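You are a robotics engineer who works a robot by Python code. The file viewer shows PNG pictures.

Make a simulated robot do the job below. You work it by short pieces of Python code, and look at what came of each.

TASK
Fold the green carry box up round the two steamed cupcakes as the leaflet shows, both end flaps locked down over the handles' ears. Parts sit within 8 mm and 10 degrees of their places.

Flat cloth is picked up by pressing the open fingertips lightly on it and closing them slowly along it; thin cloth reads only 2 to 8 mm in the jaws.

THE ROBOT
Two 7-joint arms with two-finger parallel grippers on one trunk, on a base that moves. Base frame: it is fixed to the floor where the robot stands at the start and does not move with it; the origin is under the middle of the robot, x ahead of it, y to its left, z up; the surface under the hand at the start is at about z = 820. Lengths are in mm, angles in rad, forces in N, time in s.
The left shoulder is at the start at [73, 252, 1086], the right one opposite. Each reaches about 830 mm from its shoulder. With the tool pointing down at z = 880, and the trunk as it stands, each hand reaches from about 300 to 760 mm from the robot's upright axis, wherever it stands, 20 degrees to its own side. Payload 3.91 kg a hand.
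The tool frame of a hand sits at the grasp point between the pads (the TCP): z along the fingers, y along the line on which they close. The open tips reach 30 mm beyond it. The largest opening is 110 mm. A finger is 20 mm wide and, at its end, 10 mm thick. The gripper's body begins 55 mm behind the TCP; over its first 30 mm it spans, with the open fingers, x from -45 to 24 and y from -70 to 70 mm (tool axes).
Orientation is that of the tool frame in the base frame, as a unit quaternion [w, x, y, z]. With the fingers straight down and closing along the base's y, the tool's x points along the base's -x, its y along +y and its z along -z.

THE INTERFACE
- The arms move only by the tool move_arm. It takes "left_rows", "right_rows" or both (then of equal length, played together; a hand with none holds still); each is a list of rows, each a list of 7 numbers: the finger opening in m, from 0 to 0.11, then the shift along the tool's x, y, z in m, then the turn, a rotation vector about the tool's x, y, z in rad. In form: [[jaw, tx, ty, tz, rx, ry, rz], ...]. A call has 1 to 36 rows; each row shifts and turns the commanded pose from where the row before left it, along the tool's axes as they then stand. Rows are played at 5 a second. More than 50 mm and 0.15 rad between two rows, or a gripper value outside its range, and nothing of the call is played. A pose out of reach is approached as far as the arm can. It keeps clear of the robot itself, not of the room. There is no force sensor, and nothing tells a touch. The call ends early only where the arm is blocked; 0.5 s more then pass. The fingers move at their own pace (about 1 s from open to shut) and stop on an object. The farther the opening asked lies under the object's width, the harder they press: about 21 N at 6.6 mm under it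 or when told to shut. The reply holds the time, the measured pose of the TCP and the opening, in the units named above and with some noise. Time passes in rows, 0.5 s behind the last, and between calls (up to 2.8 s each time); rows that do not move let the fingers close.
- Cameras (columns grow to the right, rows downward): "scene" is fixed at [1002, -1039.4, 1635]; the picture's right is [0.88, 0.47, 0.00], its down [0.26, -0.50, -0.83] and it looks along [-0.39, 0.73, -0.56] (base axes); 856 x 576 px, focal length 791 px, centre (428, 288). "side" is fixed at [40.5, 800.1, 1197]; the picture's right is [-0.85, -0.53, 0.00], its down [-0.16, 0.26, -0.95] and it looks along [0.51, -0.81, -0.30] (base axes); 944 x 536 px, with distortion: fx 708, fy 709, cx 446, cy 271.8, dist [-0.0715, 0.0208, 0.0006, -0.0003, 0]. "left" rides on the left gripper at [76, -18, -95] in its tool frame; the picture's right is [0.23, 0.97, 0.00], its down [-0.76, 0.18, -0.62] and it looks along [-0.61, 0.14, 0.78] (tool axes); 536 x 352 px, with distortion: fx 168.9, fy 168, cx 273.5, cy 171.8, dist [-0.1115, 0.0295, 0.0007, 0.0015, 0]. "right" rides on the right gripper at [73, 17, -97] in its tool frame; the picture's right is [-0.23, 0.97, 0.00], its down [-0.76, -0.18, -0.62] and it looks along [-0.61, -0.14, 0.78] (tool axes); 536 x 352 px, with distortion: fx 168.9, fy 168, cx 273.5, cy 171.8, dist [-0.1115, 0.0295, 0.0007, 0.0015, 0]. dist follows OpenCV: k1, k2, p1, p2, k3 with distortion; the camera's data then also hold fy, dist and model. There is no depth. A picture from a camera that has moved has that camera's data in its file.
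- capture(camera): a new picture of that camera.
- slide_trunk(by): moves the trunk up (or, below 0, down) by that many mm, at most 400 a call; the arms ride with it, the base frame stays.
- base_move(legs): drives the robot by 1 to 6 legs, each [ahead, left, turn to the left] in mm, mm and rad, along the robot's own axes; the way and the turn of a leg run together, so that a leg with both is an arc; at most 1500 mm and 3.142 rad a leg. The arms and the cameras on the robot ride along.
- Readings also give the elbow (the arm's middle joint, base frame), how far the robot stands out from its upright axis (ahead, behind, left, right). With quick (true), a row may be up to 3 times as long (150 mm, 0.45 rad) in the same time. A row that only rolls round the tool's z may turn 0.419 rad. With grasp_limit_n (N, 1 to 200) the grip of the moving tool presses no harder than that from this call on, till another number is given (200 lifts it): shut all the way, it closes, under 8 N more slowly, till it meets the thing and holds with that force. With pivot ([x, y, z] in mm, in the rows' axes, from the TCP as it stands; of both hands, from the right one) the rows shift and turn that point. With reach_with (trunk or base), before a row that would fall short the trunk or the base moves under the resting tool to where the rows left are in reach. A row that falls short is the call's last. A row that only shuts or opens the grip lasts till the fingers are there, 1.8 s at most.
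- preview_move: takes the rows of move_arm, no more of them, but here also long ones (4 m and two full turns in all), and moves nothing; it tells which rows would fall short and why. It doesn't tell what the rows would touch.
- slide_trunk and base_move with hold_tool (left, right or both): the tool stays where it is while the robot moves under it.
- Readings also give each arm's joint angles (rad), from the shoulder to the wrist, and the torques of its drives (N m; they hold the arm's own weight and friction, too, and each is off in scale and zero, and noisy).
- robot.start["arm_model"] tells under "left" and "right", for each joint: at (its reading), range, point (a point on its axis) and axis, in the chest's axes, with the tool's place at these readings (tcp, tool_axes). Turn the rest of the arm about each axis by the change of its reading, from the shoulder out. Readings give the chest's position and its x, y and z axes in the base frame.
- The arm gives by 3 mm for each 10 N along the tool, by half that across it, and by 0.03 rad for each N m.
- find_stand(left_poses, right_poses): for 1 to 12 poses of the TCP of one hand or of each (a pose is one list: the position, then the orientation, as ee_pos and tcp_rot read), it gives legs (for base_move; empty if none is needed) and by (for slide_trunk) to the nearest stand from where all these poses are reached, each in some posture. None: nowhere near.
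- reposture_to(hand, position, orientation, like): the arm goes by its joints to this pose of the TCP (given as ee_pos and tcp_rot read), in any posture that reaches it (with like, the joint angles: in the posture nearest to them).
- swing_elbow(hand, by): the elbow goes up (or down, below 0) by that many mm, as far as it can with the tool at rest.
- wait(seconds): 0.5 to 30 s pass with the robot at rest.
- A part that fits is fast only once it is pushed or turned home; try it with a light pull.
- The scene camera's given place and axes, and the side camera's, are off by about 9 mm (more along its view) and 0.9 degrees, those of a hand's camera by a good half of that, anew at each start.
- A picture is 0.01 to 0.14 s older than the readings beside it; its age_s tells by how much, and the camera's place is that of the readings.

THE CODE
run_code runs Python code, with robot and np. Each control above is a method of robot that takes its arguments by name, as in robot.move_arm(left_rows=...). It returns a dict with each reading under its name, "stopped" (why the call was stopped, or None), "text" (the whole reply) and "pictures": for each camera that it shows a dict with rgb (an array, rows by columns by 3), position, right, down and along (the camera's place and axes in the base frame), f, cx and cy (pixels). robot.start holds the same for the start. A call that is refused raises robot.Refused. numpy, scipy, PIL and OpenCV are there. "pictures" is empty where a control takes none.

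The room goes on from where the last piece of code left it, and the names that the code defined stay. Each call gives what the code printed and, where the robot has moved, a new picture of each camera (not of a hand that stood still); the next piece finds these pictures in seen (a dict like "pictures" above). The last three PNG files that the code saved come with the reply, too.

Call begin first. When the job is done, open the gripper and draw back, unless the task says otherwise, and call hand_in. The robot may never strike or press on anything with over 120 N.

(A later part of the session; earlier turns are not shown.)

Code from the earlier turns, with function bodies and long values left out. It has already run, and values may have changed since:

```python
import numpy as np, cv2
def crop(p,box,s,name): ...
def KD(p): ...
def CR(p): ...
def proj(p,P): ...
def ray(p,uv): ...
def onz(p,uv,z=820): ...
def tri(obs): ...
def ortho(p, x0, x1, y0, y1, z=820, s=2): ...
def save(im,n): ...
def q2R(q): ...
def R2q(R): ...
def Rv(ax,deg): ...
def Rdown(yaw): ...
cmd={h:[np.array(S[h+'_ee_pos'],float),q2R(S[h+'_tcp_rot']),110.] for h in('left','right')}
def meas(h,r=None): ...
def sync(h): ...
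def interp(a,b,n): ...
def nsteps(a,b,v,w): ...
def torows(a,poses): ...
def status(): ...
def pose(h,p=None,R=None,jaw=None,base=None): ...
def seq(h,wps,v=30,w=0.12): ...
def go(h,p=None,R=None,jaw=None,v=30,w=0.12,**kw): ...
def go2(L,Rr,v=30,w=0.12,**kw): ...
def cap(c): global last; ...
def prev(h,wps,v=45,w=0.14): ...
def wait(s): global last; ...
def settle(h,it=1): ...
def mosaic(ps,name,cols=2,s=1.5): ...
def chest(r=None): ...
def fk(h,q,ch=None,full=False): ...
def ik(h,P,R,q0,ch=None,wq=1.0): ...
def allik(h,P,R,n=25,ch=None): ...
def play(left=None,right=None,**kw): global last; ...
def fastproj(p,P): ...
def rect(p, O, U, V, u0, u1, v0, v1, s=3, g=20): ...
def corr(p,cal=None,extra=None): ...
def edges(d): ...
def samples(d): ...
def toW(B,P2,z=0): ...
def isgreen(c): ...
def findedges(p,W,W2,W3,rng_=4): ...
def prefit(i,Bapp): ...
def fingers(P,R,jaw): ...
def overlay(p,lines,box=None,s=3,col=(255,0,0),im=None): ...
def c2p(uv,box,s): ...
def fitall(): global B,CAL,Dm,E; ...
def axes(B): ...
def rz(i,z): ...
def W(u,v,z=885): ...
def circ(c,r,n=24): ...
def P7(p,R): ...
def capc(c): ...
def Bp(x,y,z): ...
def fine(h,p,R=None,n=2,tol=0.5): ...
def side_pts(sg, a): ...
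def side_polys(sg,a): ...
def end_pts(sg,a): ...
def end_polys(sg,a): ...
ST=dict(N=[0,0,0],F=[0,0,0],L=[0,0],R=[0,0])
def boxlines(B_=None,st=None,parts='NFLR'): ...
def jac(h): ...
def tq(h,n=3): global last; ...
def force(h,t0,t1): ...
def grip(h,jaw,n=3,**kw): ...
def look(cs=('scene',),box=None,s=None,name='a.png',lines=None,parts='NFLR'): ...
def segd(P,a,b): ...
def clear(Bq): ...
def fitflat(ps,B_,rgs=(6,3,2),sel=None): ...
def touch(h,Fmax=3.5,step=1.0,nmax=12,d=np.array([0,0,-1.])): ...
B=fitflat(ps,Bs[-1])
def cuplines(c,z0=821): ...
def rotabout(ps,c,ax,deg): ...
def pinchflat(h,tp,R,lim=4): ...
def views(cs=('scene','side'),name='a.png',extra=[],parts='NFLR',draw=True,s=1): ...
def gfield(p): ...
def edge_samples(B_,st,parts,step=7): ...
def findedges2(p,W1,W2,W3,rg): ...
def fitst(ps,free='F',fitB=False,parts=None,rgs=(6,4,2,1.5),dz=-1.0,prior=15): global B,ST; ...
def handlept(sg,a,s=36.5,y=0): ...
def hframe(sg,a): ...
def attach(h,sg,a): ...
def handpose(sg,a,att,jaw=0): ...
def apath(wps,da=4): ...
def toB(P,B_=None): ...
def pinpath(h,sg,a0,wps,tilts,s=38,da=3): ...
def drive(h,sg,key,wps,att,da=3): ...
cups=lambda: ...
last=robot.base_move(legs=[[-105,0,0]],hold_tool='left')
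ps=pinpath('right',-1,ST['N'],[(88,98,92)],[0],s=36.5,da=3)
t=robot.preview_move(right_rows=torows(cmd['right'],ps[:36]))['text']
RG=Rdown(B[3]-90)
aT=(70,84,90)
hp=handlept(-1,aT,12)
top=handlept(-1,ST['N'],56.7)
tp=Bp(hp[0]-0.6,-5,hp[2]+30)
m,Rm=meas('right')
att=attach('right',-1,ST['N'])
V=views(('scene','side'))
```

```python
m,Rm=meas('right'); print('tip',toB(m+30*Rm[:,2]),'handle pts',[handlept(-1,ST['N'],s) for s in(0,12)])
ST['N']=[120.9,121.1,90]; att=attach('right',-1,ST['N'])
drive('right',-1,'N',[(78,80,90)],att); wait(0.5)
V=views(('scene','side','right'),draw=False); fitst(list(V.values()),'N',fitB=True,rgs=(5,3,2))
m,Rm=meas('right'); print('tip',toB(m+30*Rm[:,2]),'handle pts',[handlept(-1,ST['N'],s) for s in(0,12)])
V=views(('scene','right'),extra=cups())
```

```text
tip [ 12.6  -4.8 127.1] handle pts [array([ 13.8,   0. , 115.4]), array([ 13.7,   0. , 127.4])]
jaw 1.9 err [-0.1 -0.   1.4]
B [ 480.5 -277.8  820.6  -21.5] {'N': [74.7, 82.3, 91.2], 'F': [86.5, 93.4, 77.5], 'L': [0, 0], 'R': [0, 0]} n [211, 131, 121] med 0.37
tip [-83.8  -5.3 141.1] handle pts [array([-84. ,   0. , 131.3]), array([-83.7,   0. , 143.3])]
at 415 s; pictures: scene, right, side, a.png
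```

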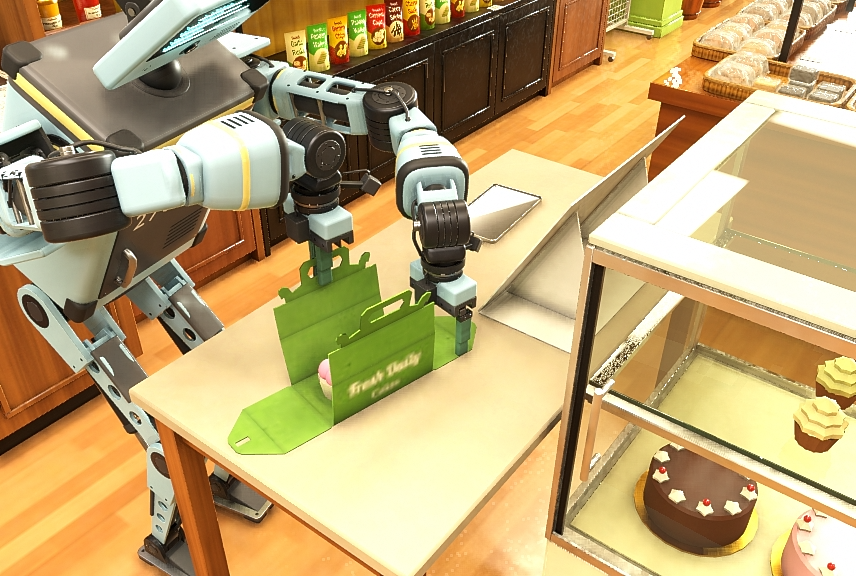

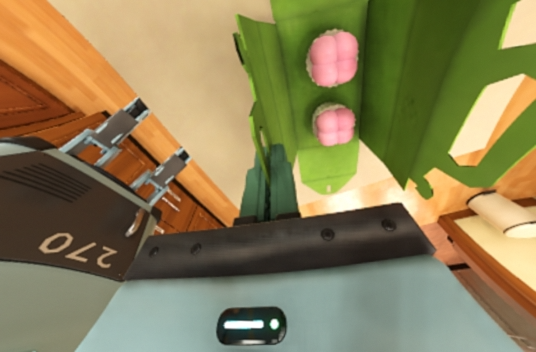

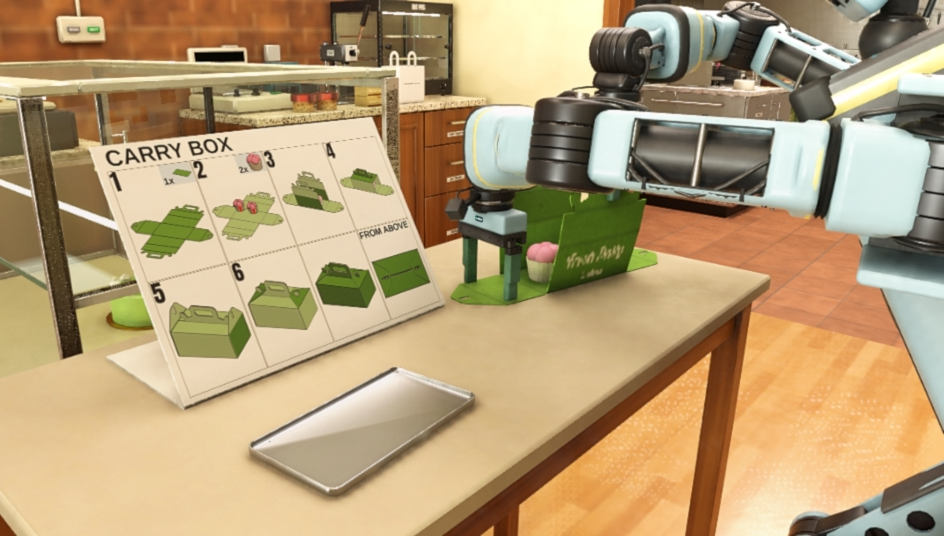

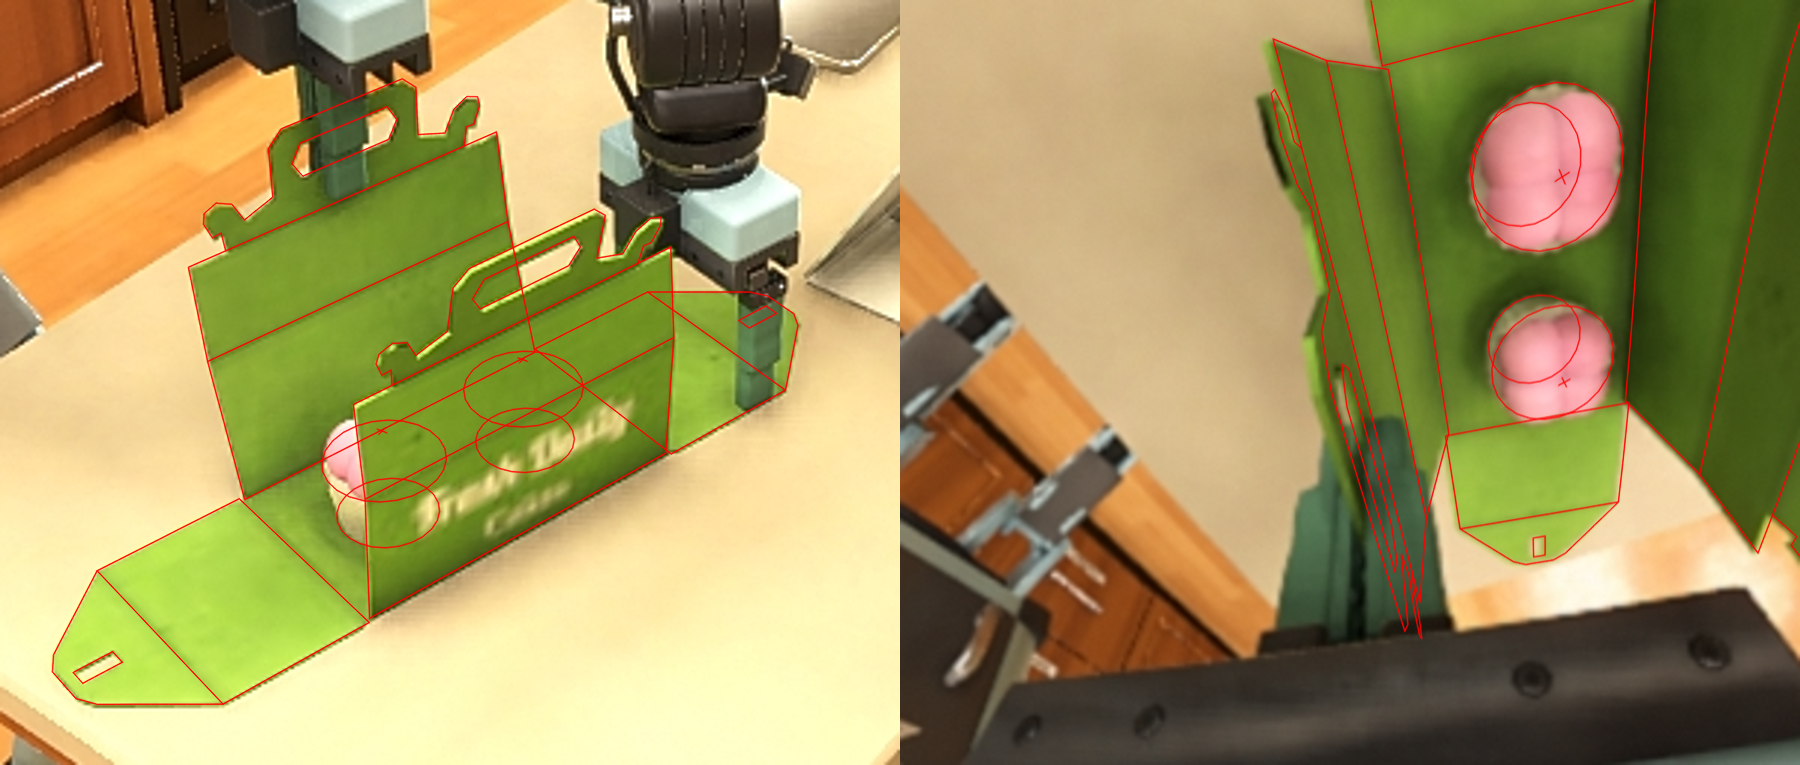

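```python
grip('right',0,2,grasp_limit_n=18)
ST['N'][2]=90; att=attach('right',-1,ST['N'])
t0,p0=tq('right',2)
for a in[(72,97,90),(70,108,90),(70,120,90)]:
    drive('right',-1,'N',[a],att,da=2); t1,p1=tq('right',1); print(a,force('right',t0,t1))
    V=views(('scene','side','right'),draw=False); fitst(list(V.values()),'N',rgs=(5,3,2))
    if ST['N'][1]-ST['N'][0]<3: break
m,Rm=meas('right'); print('tip',toB(m+30*Rm[:,2]),'handle pts',[handlept(-1,ST['N'],s) for s in(0,12)])
V=views(('scene','side'))
```

```text
jaw 1.4 err [-1.9  1.4  5.9]
(72, 97, 90) [-0.5 -0.2  4.4]
B [ 480.5 -277.8  820.6  -21.5] {'N': [79.7, 85.8, 87.7], 'F': [86.5, 93.4, 77.5], 'L': [0, 0], 'R': [0, 0]} n [74, 51, 38] med 0.32
jaw 1.4 err [-3.1  0.7 10.2]
(70, 108, 90) [-1.9  1.   9.5]
B [ 480.5 -277.8  820.6  -21.5] {'N': [75.9, 99.4, 88.5], 'F': [86.5, 93.4, 77.5], 'L': [0, 0], 'R': [0, 0]} n [78, 52, 26] med 0.42
jaw 1.4 err [-0.7  0.8  4.8]
(70, 120, 90) [0.8 1.1 2. ]
B [ 480.5 -277.8  820.6  -21.5] {'N': [71.4, 118.4, 87.5], 'F': [86.5, 93.4, 77.5], 'L': [0, 0], 'R': [0, 0]} n [77, 56, 21] med 0.43
tip [-56.4  -4.7 135.3] handle pts [array([-55.1,   0. , 123.8]), array([-55.6,   0. , 135.8])]
at 427 s; pictures: scene, right, side, a.png
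```

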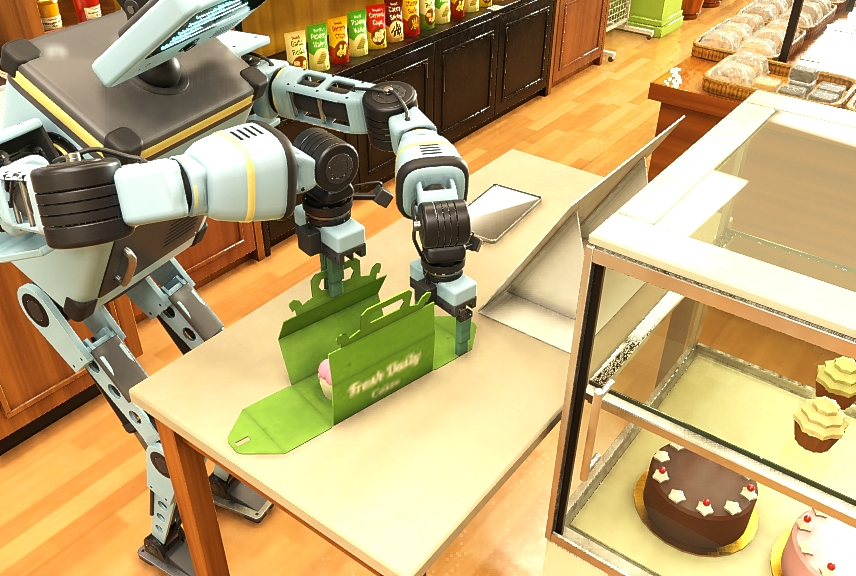

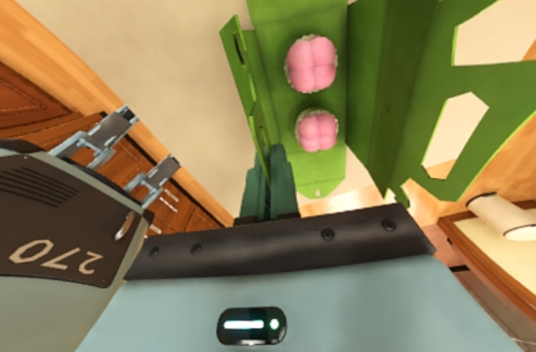

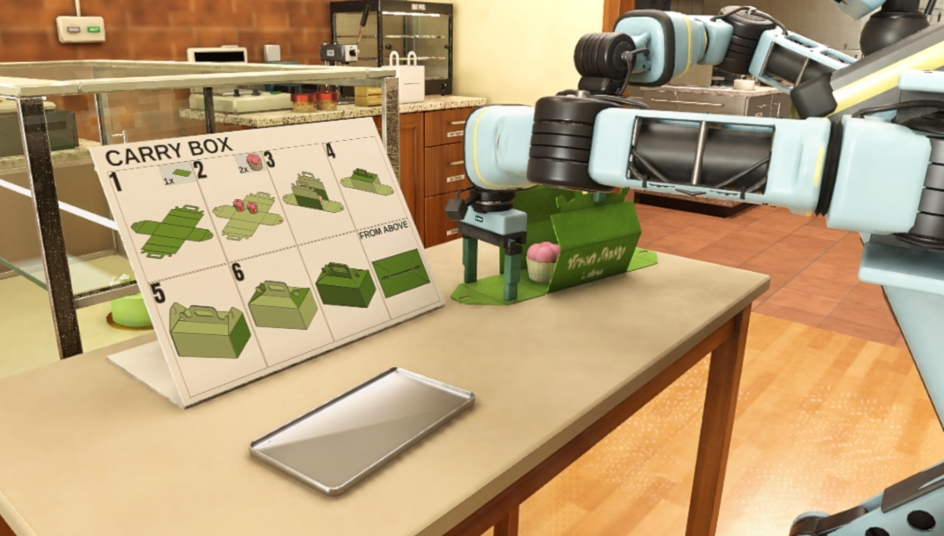

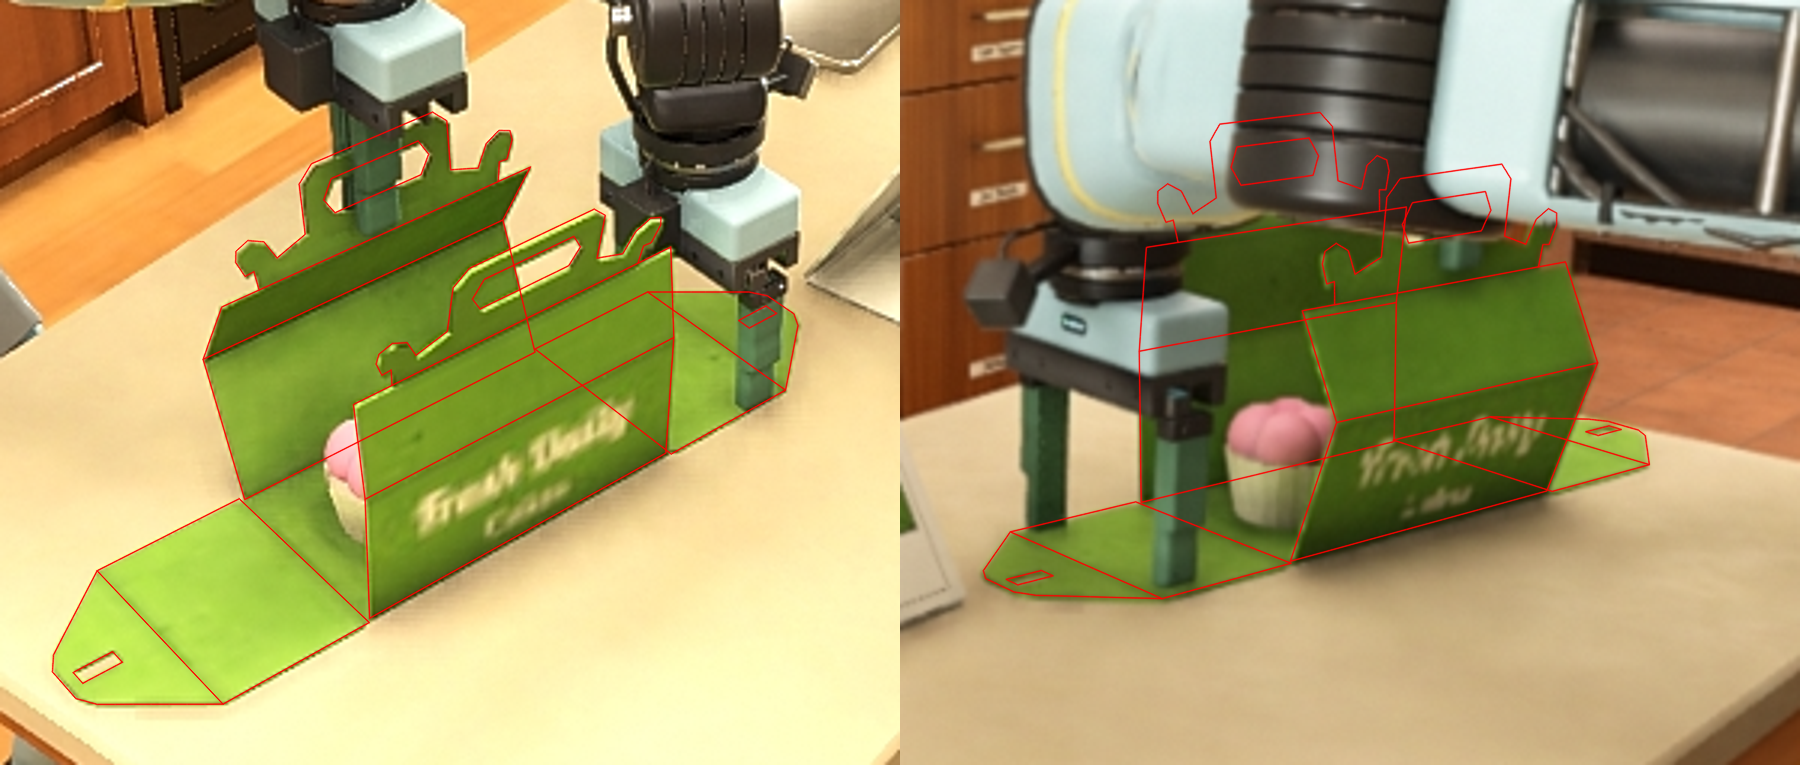

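```python
ST['N'][2]=90; att=attach('right',-1,ST['N'])
drive('right',-1,'N',[(69,150,82),(67,180,66)],att); wait(0.5)
V=views(('scene','side','right'),draw=False); fitst(list(V.values()),'N',fitB=True,rgs=(4,3,2))
m,Rm=meas('right'); print('tip',toB(m+30*Rm[:,2]),'handle pts',[handlept(-1,ST['N'],s) for s in(0,12)], 'tilt',np.degrees(np.arccos(-Rm[2,2])))
V=views(('scene','side','right'))
```

```text
jaw 1.4 err [-1.2  1.3  2.5]
B [ 480.7 -277.2  820.6  -21.5] {'N': [67.2, 184.3, 64.6], 'F': [86.5, 93.4, 77.5], 'L': [0, 0], 'R': [0, 0]} n [159, 144, 101] med 0.29
tip [-38.6  -5.   81.7] handle pts [array([-32. ,   0. ,  69.7]), array([-37.2,   0. ,  80.5])] tilt 23.846958407470378
at 432 s; pictures: scene, right, side, a.png
```

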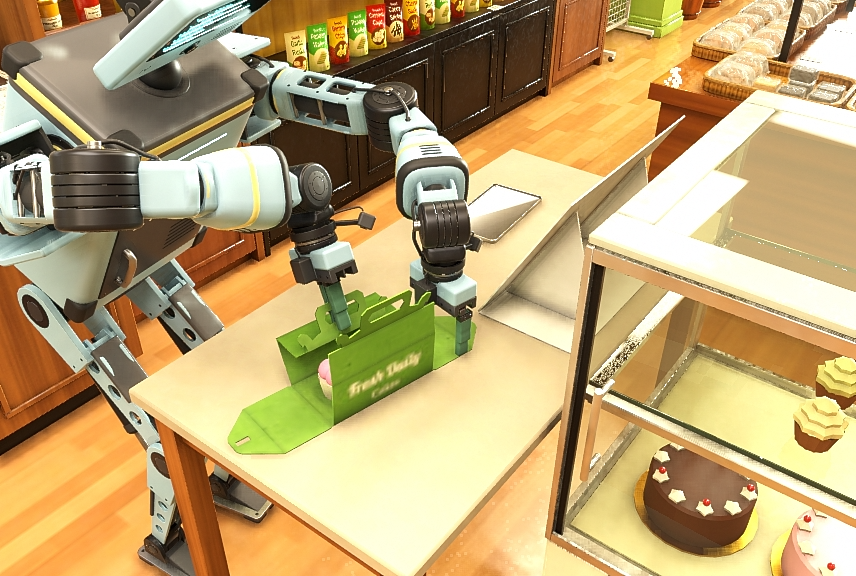

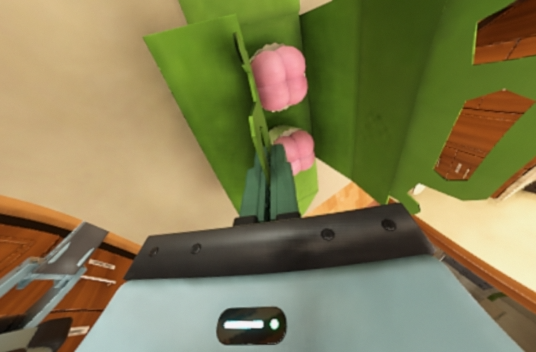

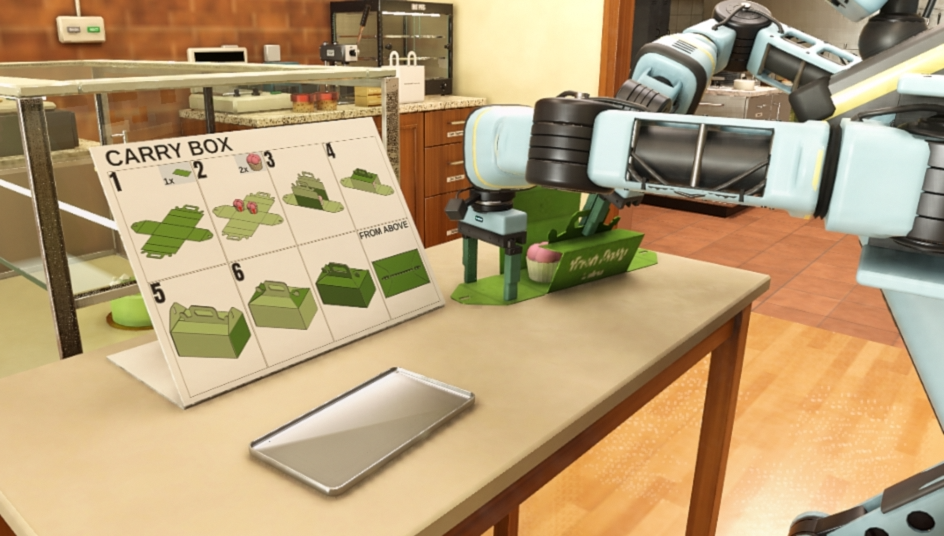

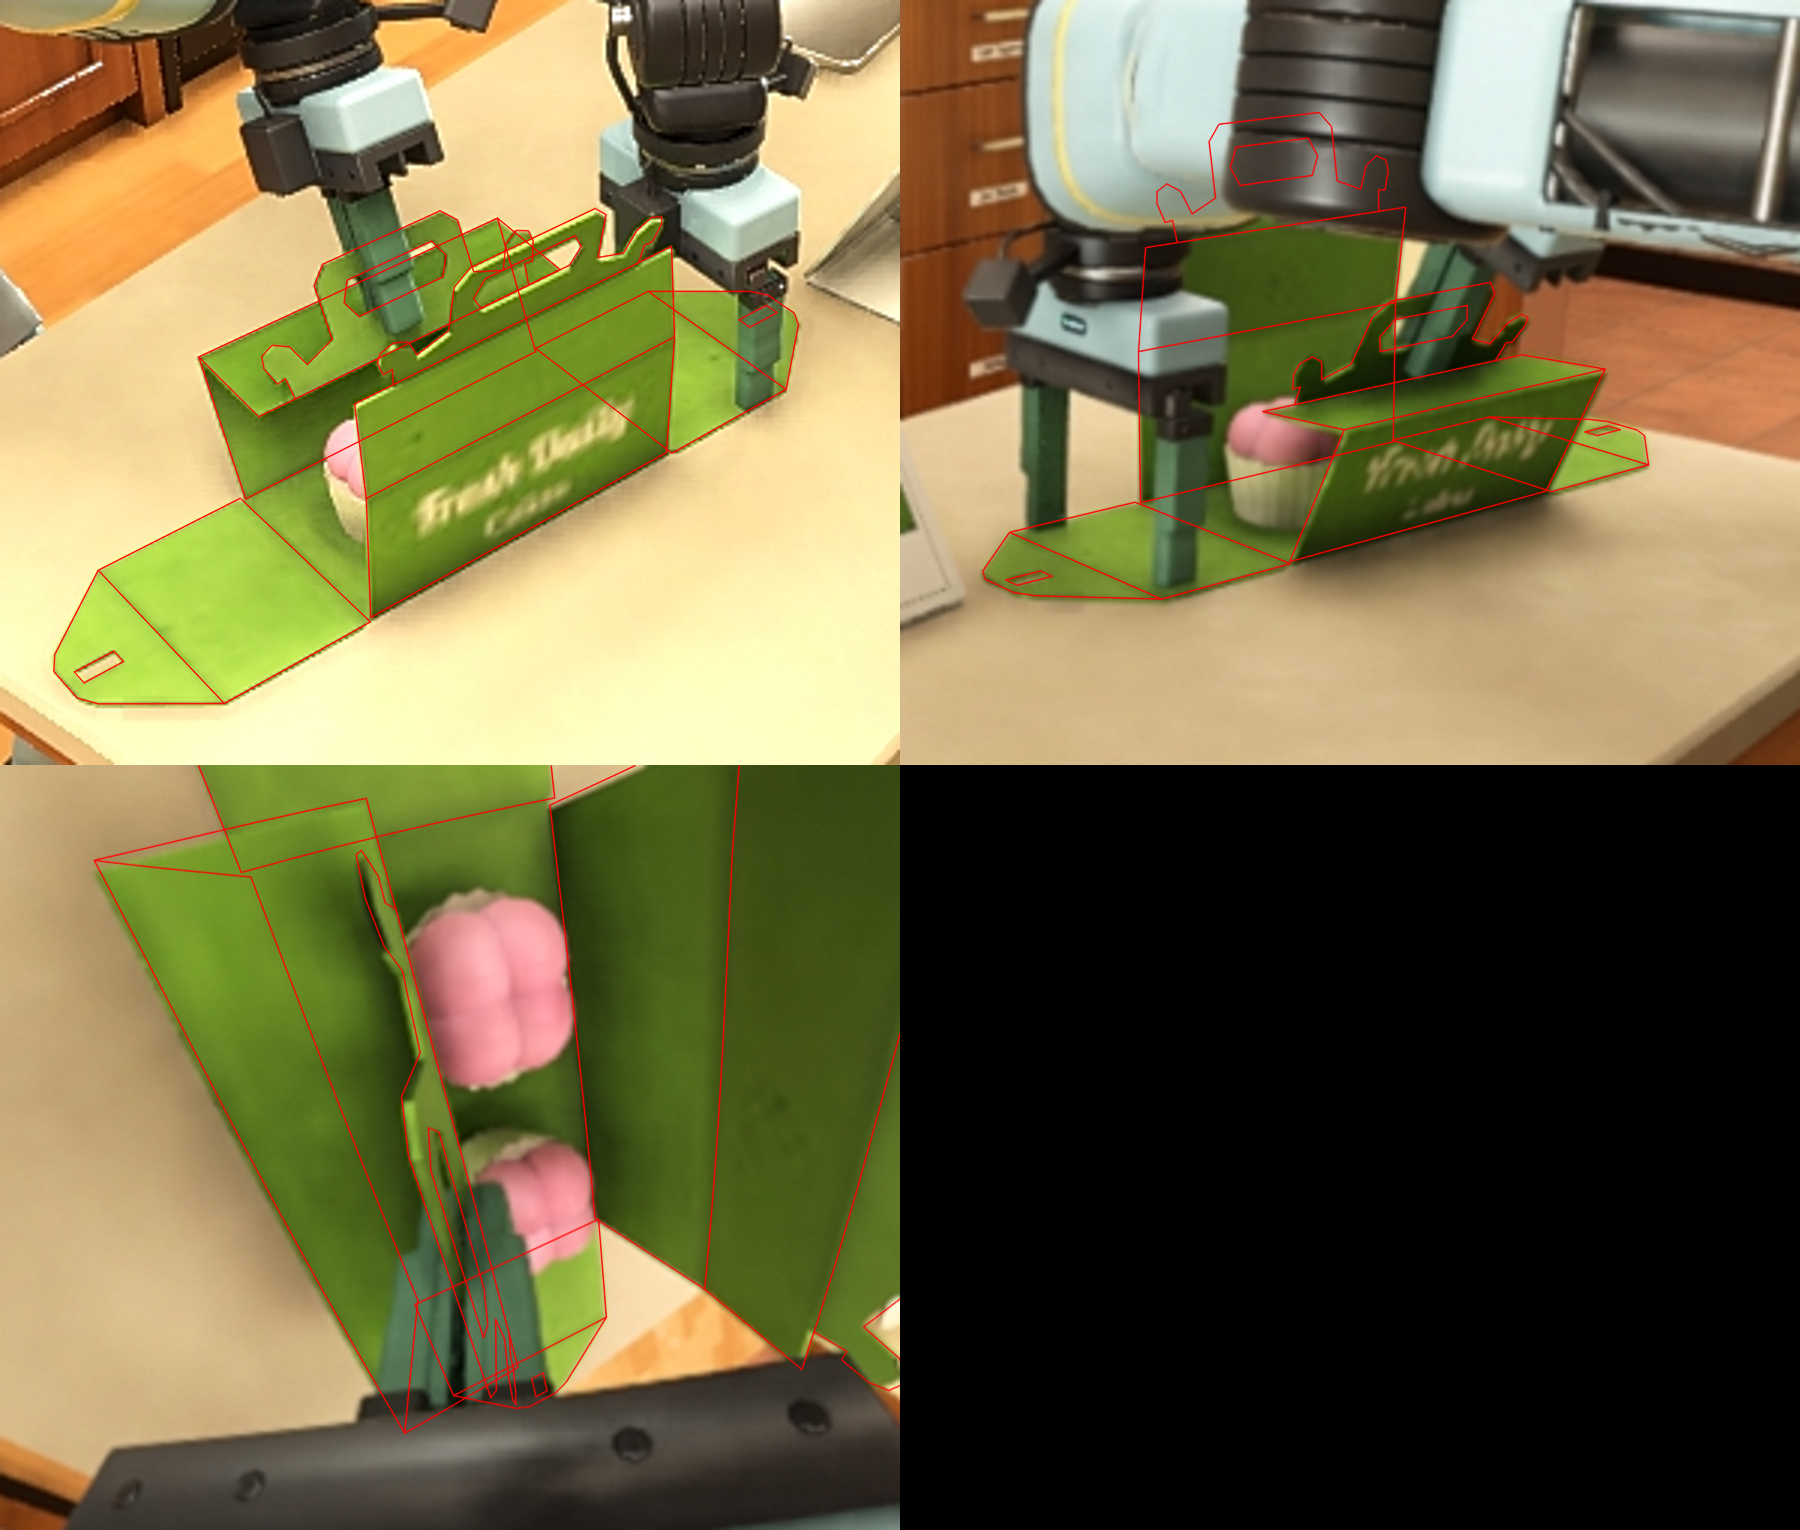

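```python
ST['N'][2]=66; att=attach('right',-1,ST['N'])
drive('right',-1,'N',[(65,187,67)],att); wait(1.5)
drive('right',-1,'N',[(72,178,74),(83,171,81)],att)
grip('right',24,3,grasp_limit_n=200); wait(0.5)
m,Rm=meas('right'); go('right',cmd['right'][0]-70*Rm[:,2],v=10); go('right',Bp(-20,-5,250),RG,v=20); wait(0.5)
ST['N']=[88,178,88]
V=views(('scene','side','right'),draw=False); fitst(list(V.values()),'NF',fitB=True,rgs=(8,5,3,2))
V=views(('scene','side'))
```

```text
jaw 1.4 err [-1.   0.7  1.2]
jaw 1.4 err [-0.3  1.3  0.3]
B [ 480.1 -278.1  820.6  -21.7] {'N': [85.0, 171.3, 82.3], 'F': [85.0, 95.1, 77.1], 'L': [0, 0], 'R': [0, 0]} n [166, 153, 138] med 0.31
at 441 s; pictures: scene, right, side, a.png
```

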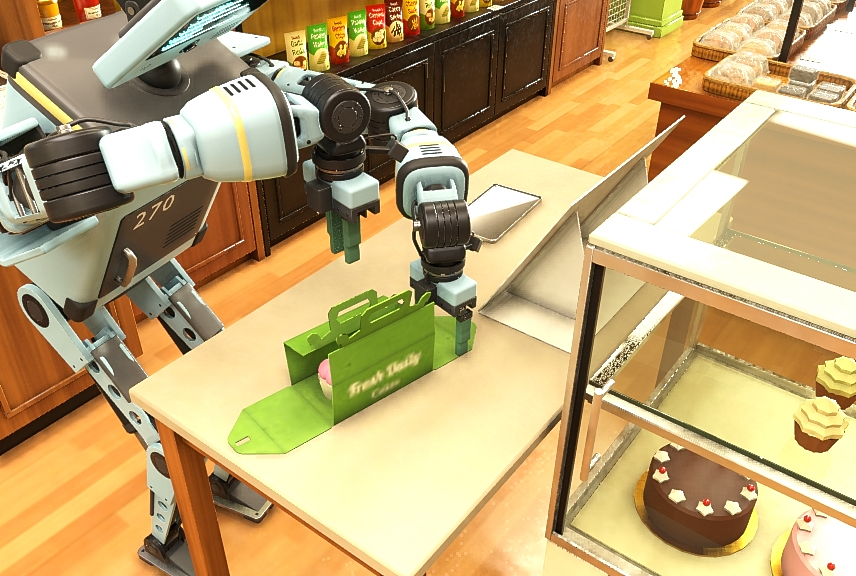

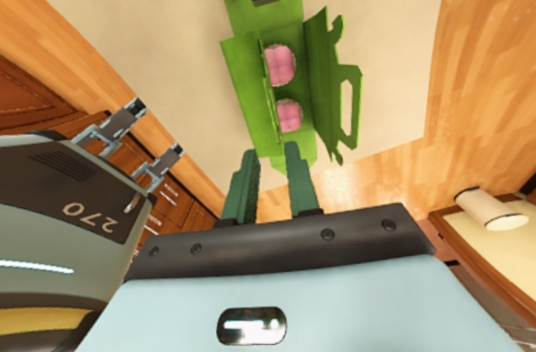

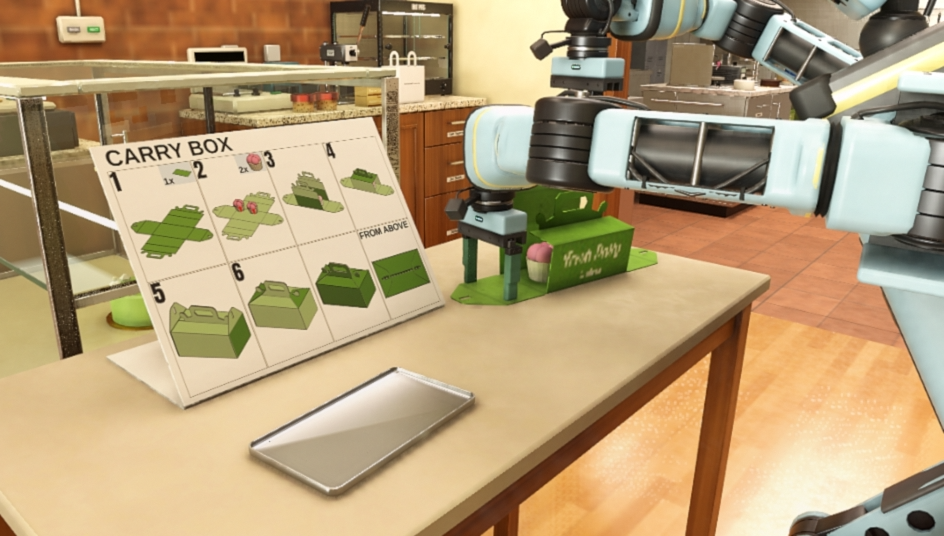

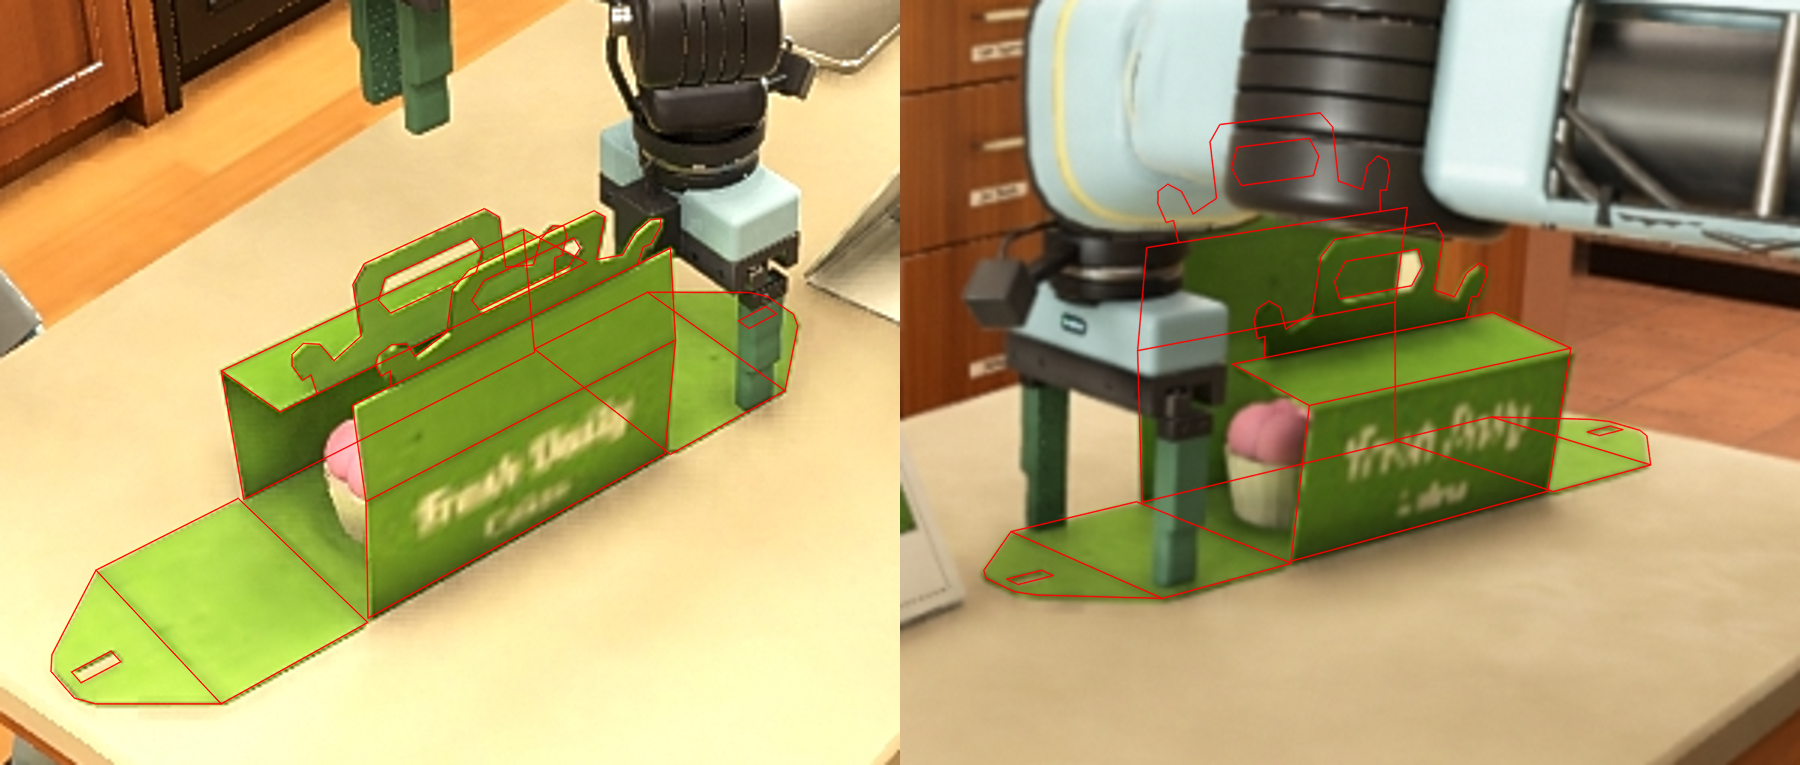

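```python
ex,ey=axes(B); RG=Rdown(B[3]-90)
aT=(85,97,90); hp=handlept(1,aT,12); print(hp,handlept(1,ST['F'],56.7))
go('right',Bp(hp[0]+3,-5,245),RG,60,v=25)
tp=Bp(hp[0]+0.6,-5,hp[2]+30); go('right',tp,v=12); print(fine('right',tp,RG))
for j in(40,20,8): grip('right',j,2,grasp_limit_n=18)
grip('right',0,3); print(last['right_opening'])
ST['F']=list(aT)
V=views(('scene','side','right'),draw=False); fitst(list(V.values()),'F',fitB=True,rgs=(4,3,2))
m,Rm=meas('right'); print('tip',toB(m+30*Rm[:,2]),'handle pts',[handlept(1,ST['F'],s) for s in(0,12)])
ST['F'][2]=90; att=attach('right',1,ST['F'])
t0,p0=tq('right',2)
for a in[(78,106,90),(73,118,90),(72,128,90)]:
    drive('right',1,'F',[a],att,da=2); t1,p1=tq('right',1); print(a,force('right',t0,t1))
    V=views(('scene','side','right'),draw=False); fitst(list(V.values()),'F',rgs=(5,3,2))
    if ST['F'][1]-ST['F'][0]<3: break
m,Rm=meas('right'); print('tip',toB(m+30*Rm[:,2]),'handle pts',[handlept(1,ST['F'],s) for s in(0,12)])
V=views(('scene','side'))
ST['F'][2]=90; att=attach('right',1,ST['F'])
for e in[(65,187,66),(65,187,72)]:
    ps=[handpose(1,a,att) for a in apath([ST['F'],(69,150,84),e],8)]
    print(robot.preview_move(right_rows=torows(cmd['right'],ps))['text'])
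```

```text
[ 55.8   0.  145.9] [ 70.2   0.  189.4]
[ 1.5 -1.9  1.4]
1.5
B [ 480.4 -277.1  820.6  -21.4] {'N': [85.0, 171.3, 82.3], 'F': [85.4, 92.1, 95.1], 'L': [0, 0], 'R': [0, 0]} n [156, 146, 29] med 0.23
tip [ 56.8  -7.4 146.8] handle pts [array([ 59.9,   0. , 134.3]), array([ 58.9,   0. , 146.3])]
jaw 1.5 err [-1.5  1.4  2.8]
(78, 106, 90) [-0.  -0.   5.1]
B [ 480.4 -277.1  820.6  -21.4] {'N': [85.0, 171.3, 82.3], 'F': [85.4, 95.8, 91.5], 'L': [0, 0], 'R': [0, 0]} n [54, 12, 6] med 0.31
jaw 1.5 err [0.9 1.5 3.6]
(73, 118, 90) [-0.3 -0.6  7.6]
B [ 480.4 -277.1  820.6  -21.4] {'N': [85.0, 171.3, 82.3], 'F': [78.2, 114.7, 87.1], 'L': [0, 0], 'R': [0, 0]} n [52, 13, 12] med 0.26
jaw 1.5 err [-1.4  2.2  2.2]
(72, 128, 90) [-0.5  0.1  5.9]
B [ 480.4 -277.1  820.6  -21.4] {'N': [85.0, 171.3, 82.3], 'F': [75.8, 125.2, 85.5], 'L': [0, 0], 'R': [0, 0]} n [53, 19, 13] med 0.37
tip [ 43.1  -6.7 134.7] handle pts [array([ 43.7,   0. , 122.2]), array([ 44.7,   0. , 134.1])]
every row is in reach
every row is in reach
at 459 s; pictures: scene, right, side, a.png
```

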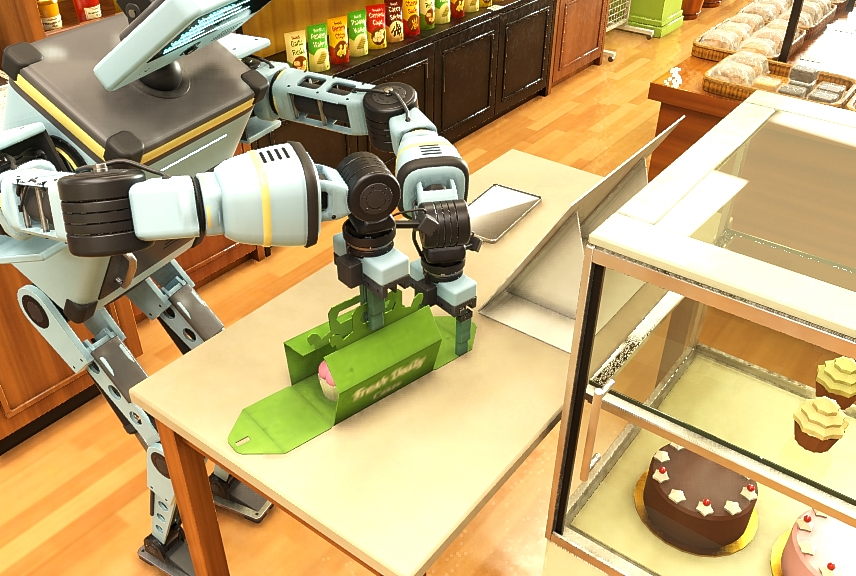

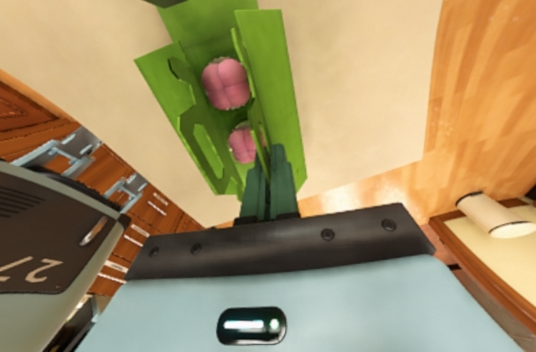

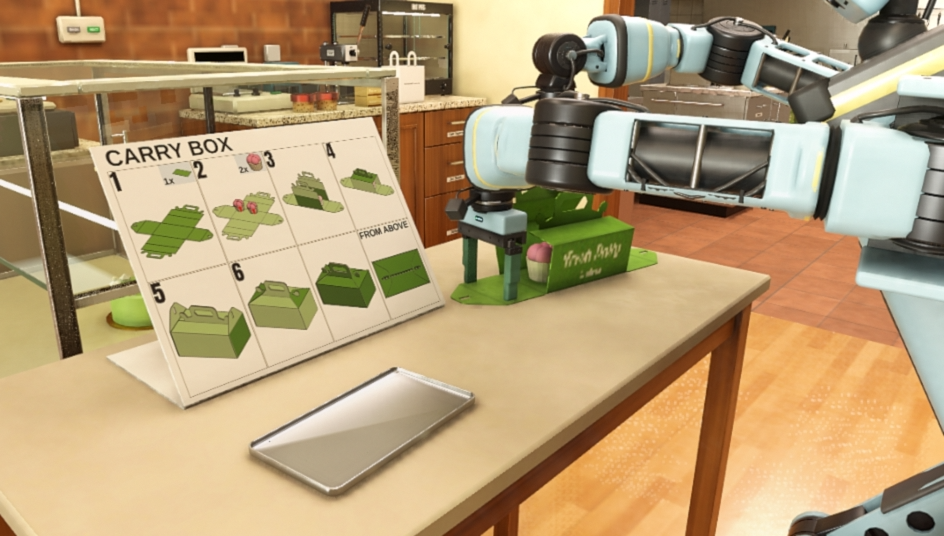

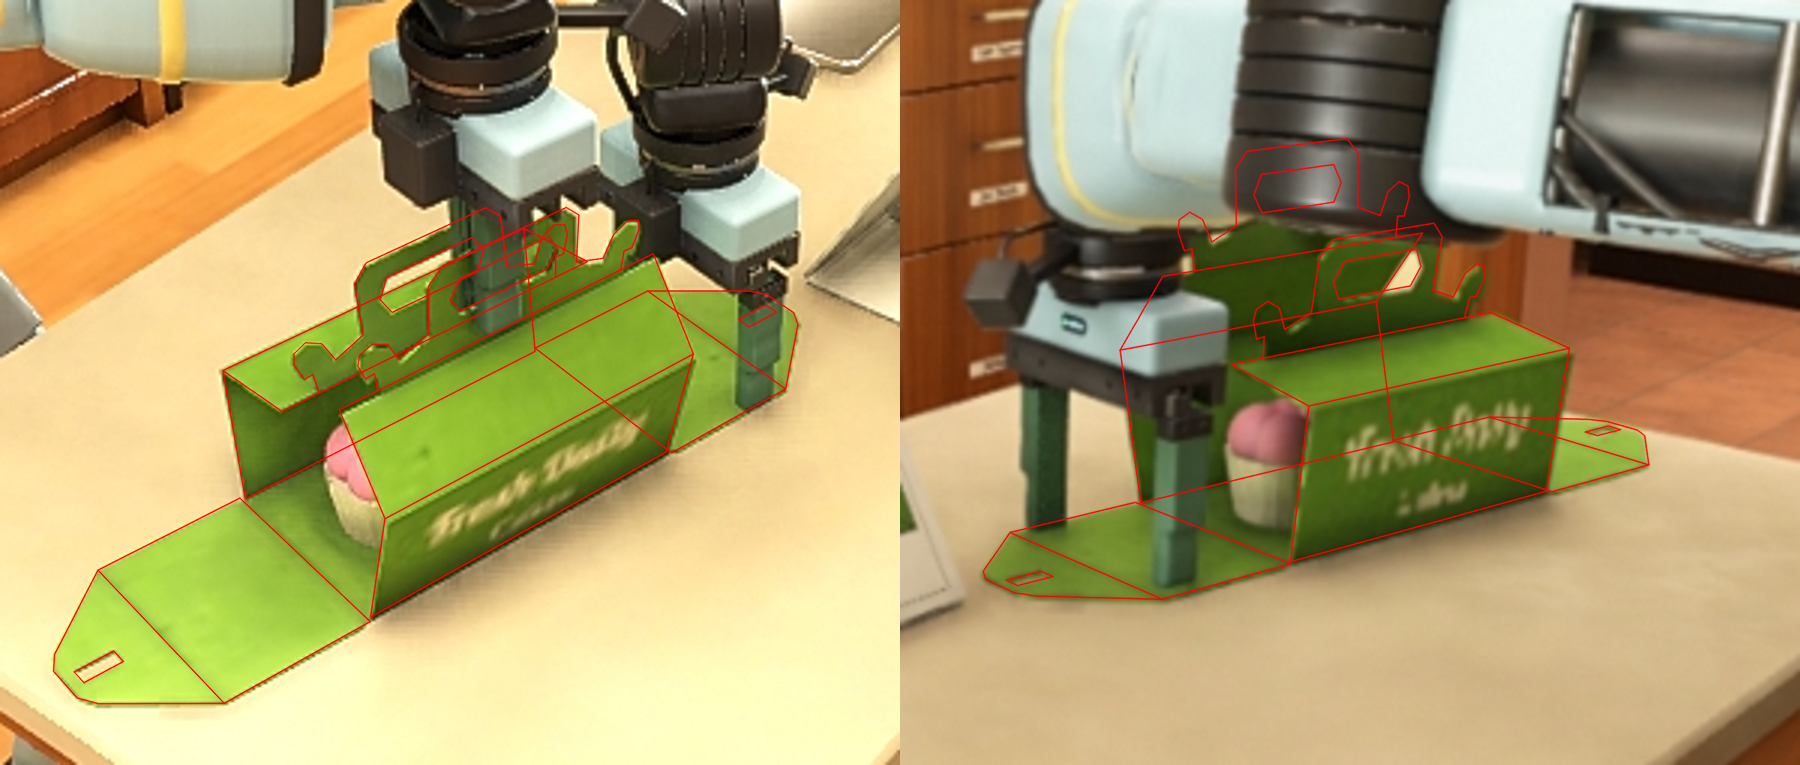

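```python
drive('right',1,'F',[(69,150,84),(66,181,66)],att); wait(0.5)
V=views(('scene','side','right'),draw=False); fitst(list(V.values()),'F',fitB=True,rgs=(4,3,2))
m,Rm=meas('right'); print('tip',toB(m+30*Rm[:,2]),'handle pts',[handlept(1,ST['F'],s) for s in(0,12)])
V=views(('scene','right'),name='b.png')
ST['F'][2]=66; att=attach('right',1,ST['F'])
drive('right',1,'F',[(65,187,67)],att); wait(1.5)
drive('right',1,'F',[(72,178,74),(80,169,80)],att)
grip('right',12,3,grasp_limit_n=200); wait(0.5)
m,Rm=meas('right'); go('right',cmd['right'][0]-70*Rm[:,2],v=10); go('right',Bp(0,-5,215),RG,70,v=20); wait(0.5)
ST['F']=[82,170,82]
V=views(('scene','side','right'),draw=False); fitst(list(V.values()),'NF',fitB=True,rgs=(6,4,3,2))
V=views(('scene','side','right'))
```

```text
jaw 1.5 err [-0.7  0.2  0.8]
B [ 480.3 -277.   820.6  -21.4] {'N': [85.0, 171.3, 82.3], 'F': [65.5, 184.4, 69.5], 'L': [0, 0], 'R': [0, 0]} n [121, 182, 53] med 0.27
tip [39.1 -8.4 82.6] handle pts [array([34.2,  0. , 68.6]), array([38.4,  0. , 79.9])]
jaw 1.5 err [0.8 1.8 1. ]
jaw 1.5 err [0.1 1.4 0.6]
B [ 480.4 -277.2  820.6  -21.5] {'N': [84.1, 171.0, 83.7], 'F': [79.8, 169.5, 86.8], 'L': [0, 0], 'R': [0, 0]} n [162, 191, 57] med 0.27
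at 473 s; pictures: scene, right, side, b.png, a.png
```

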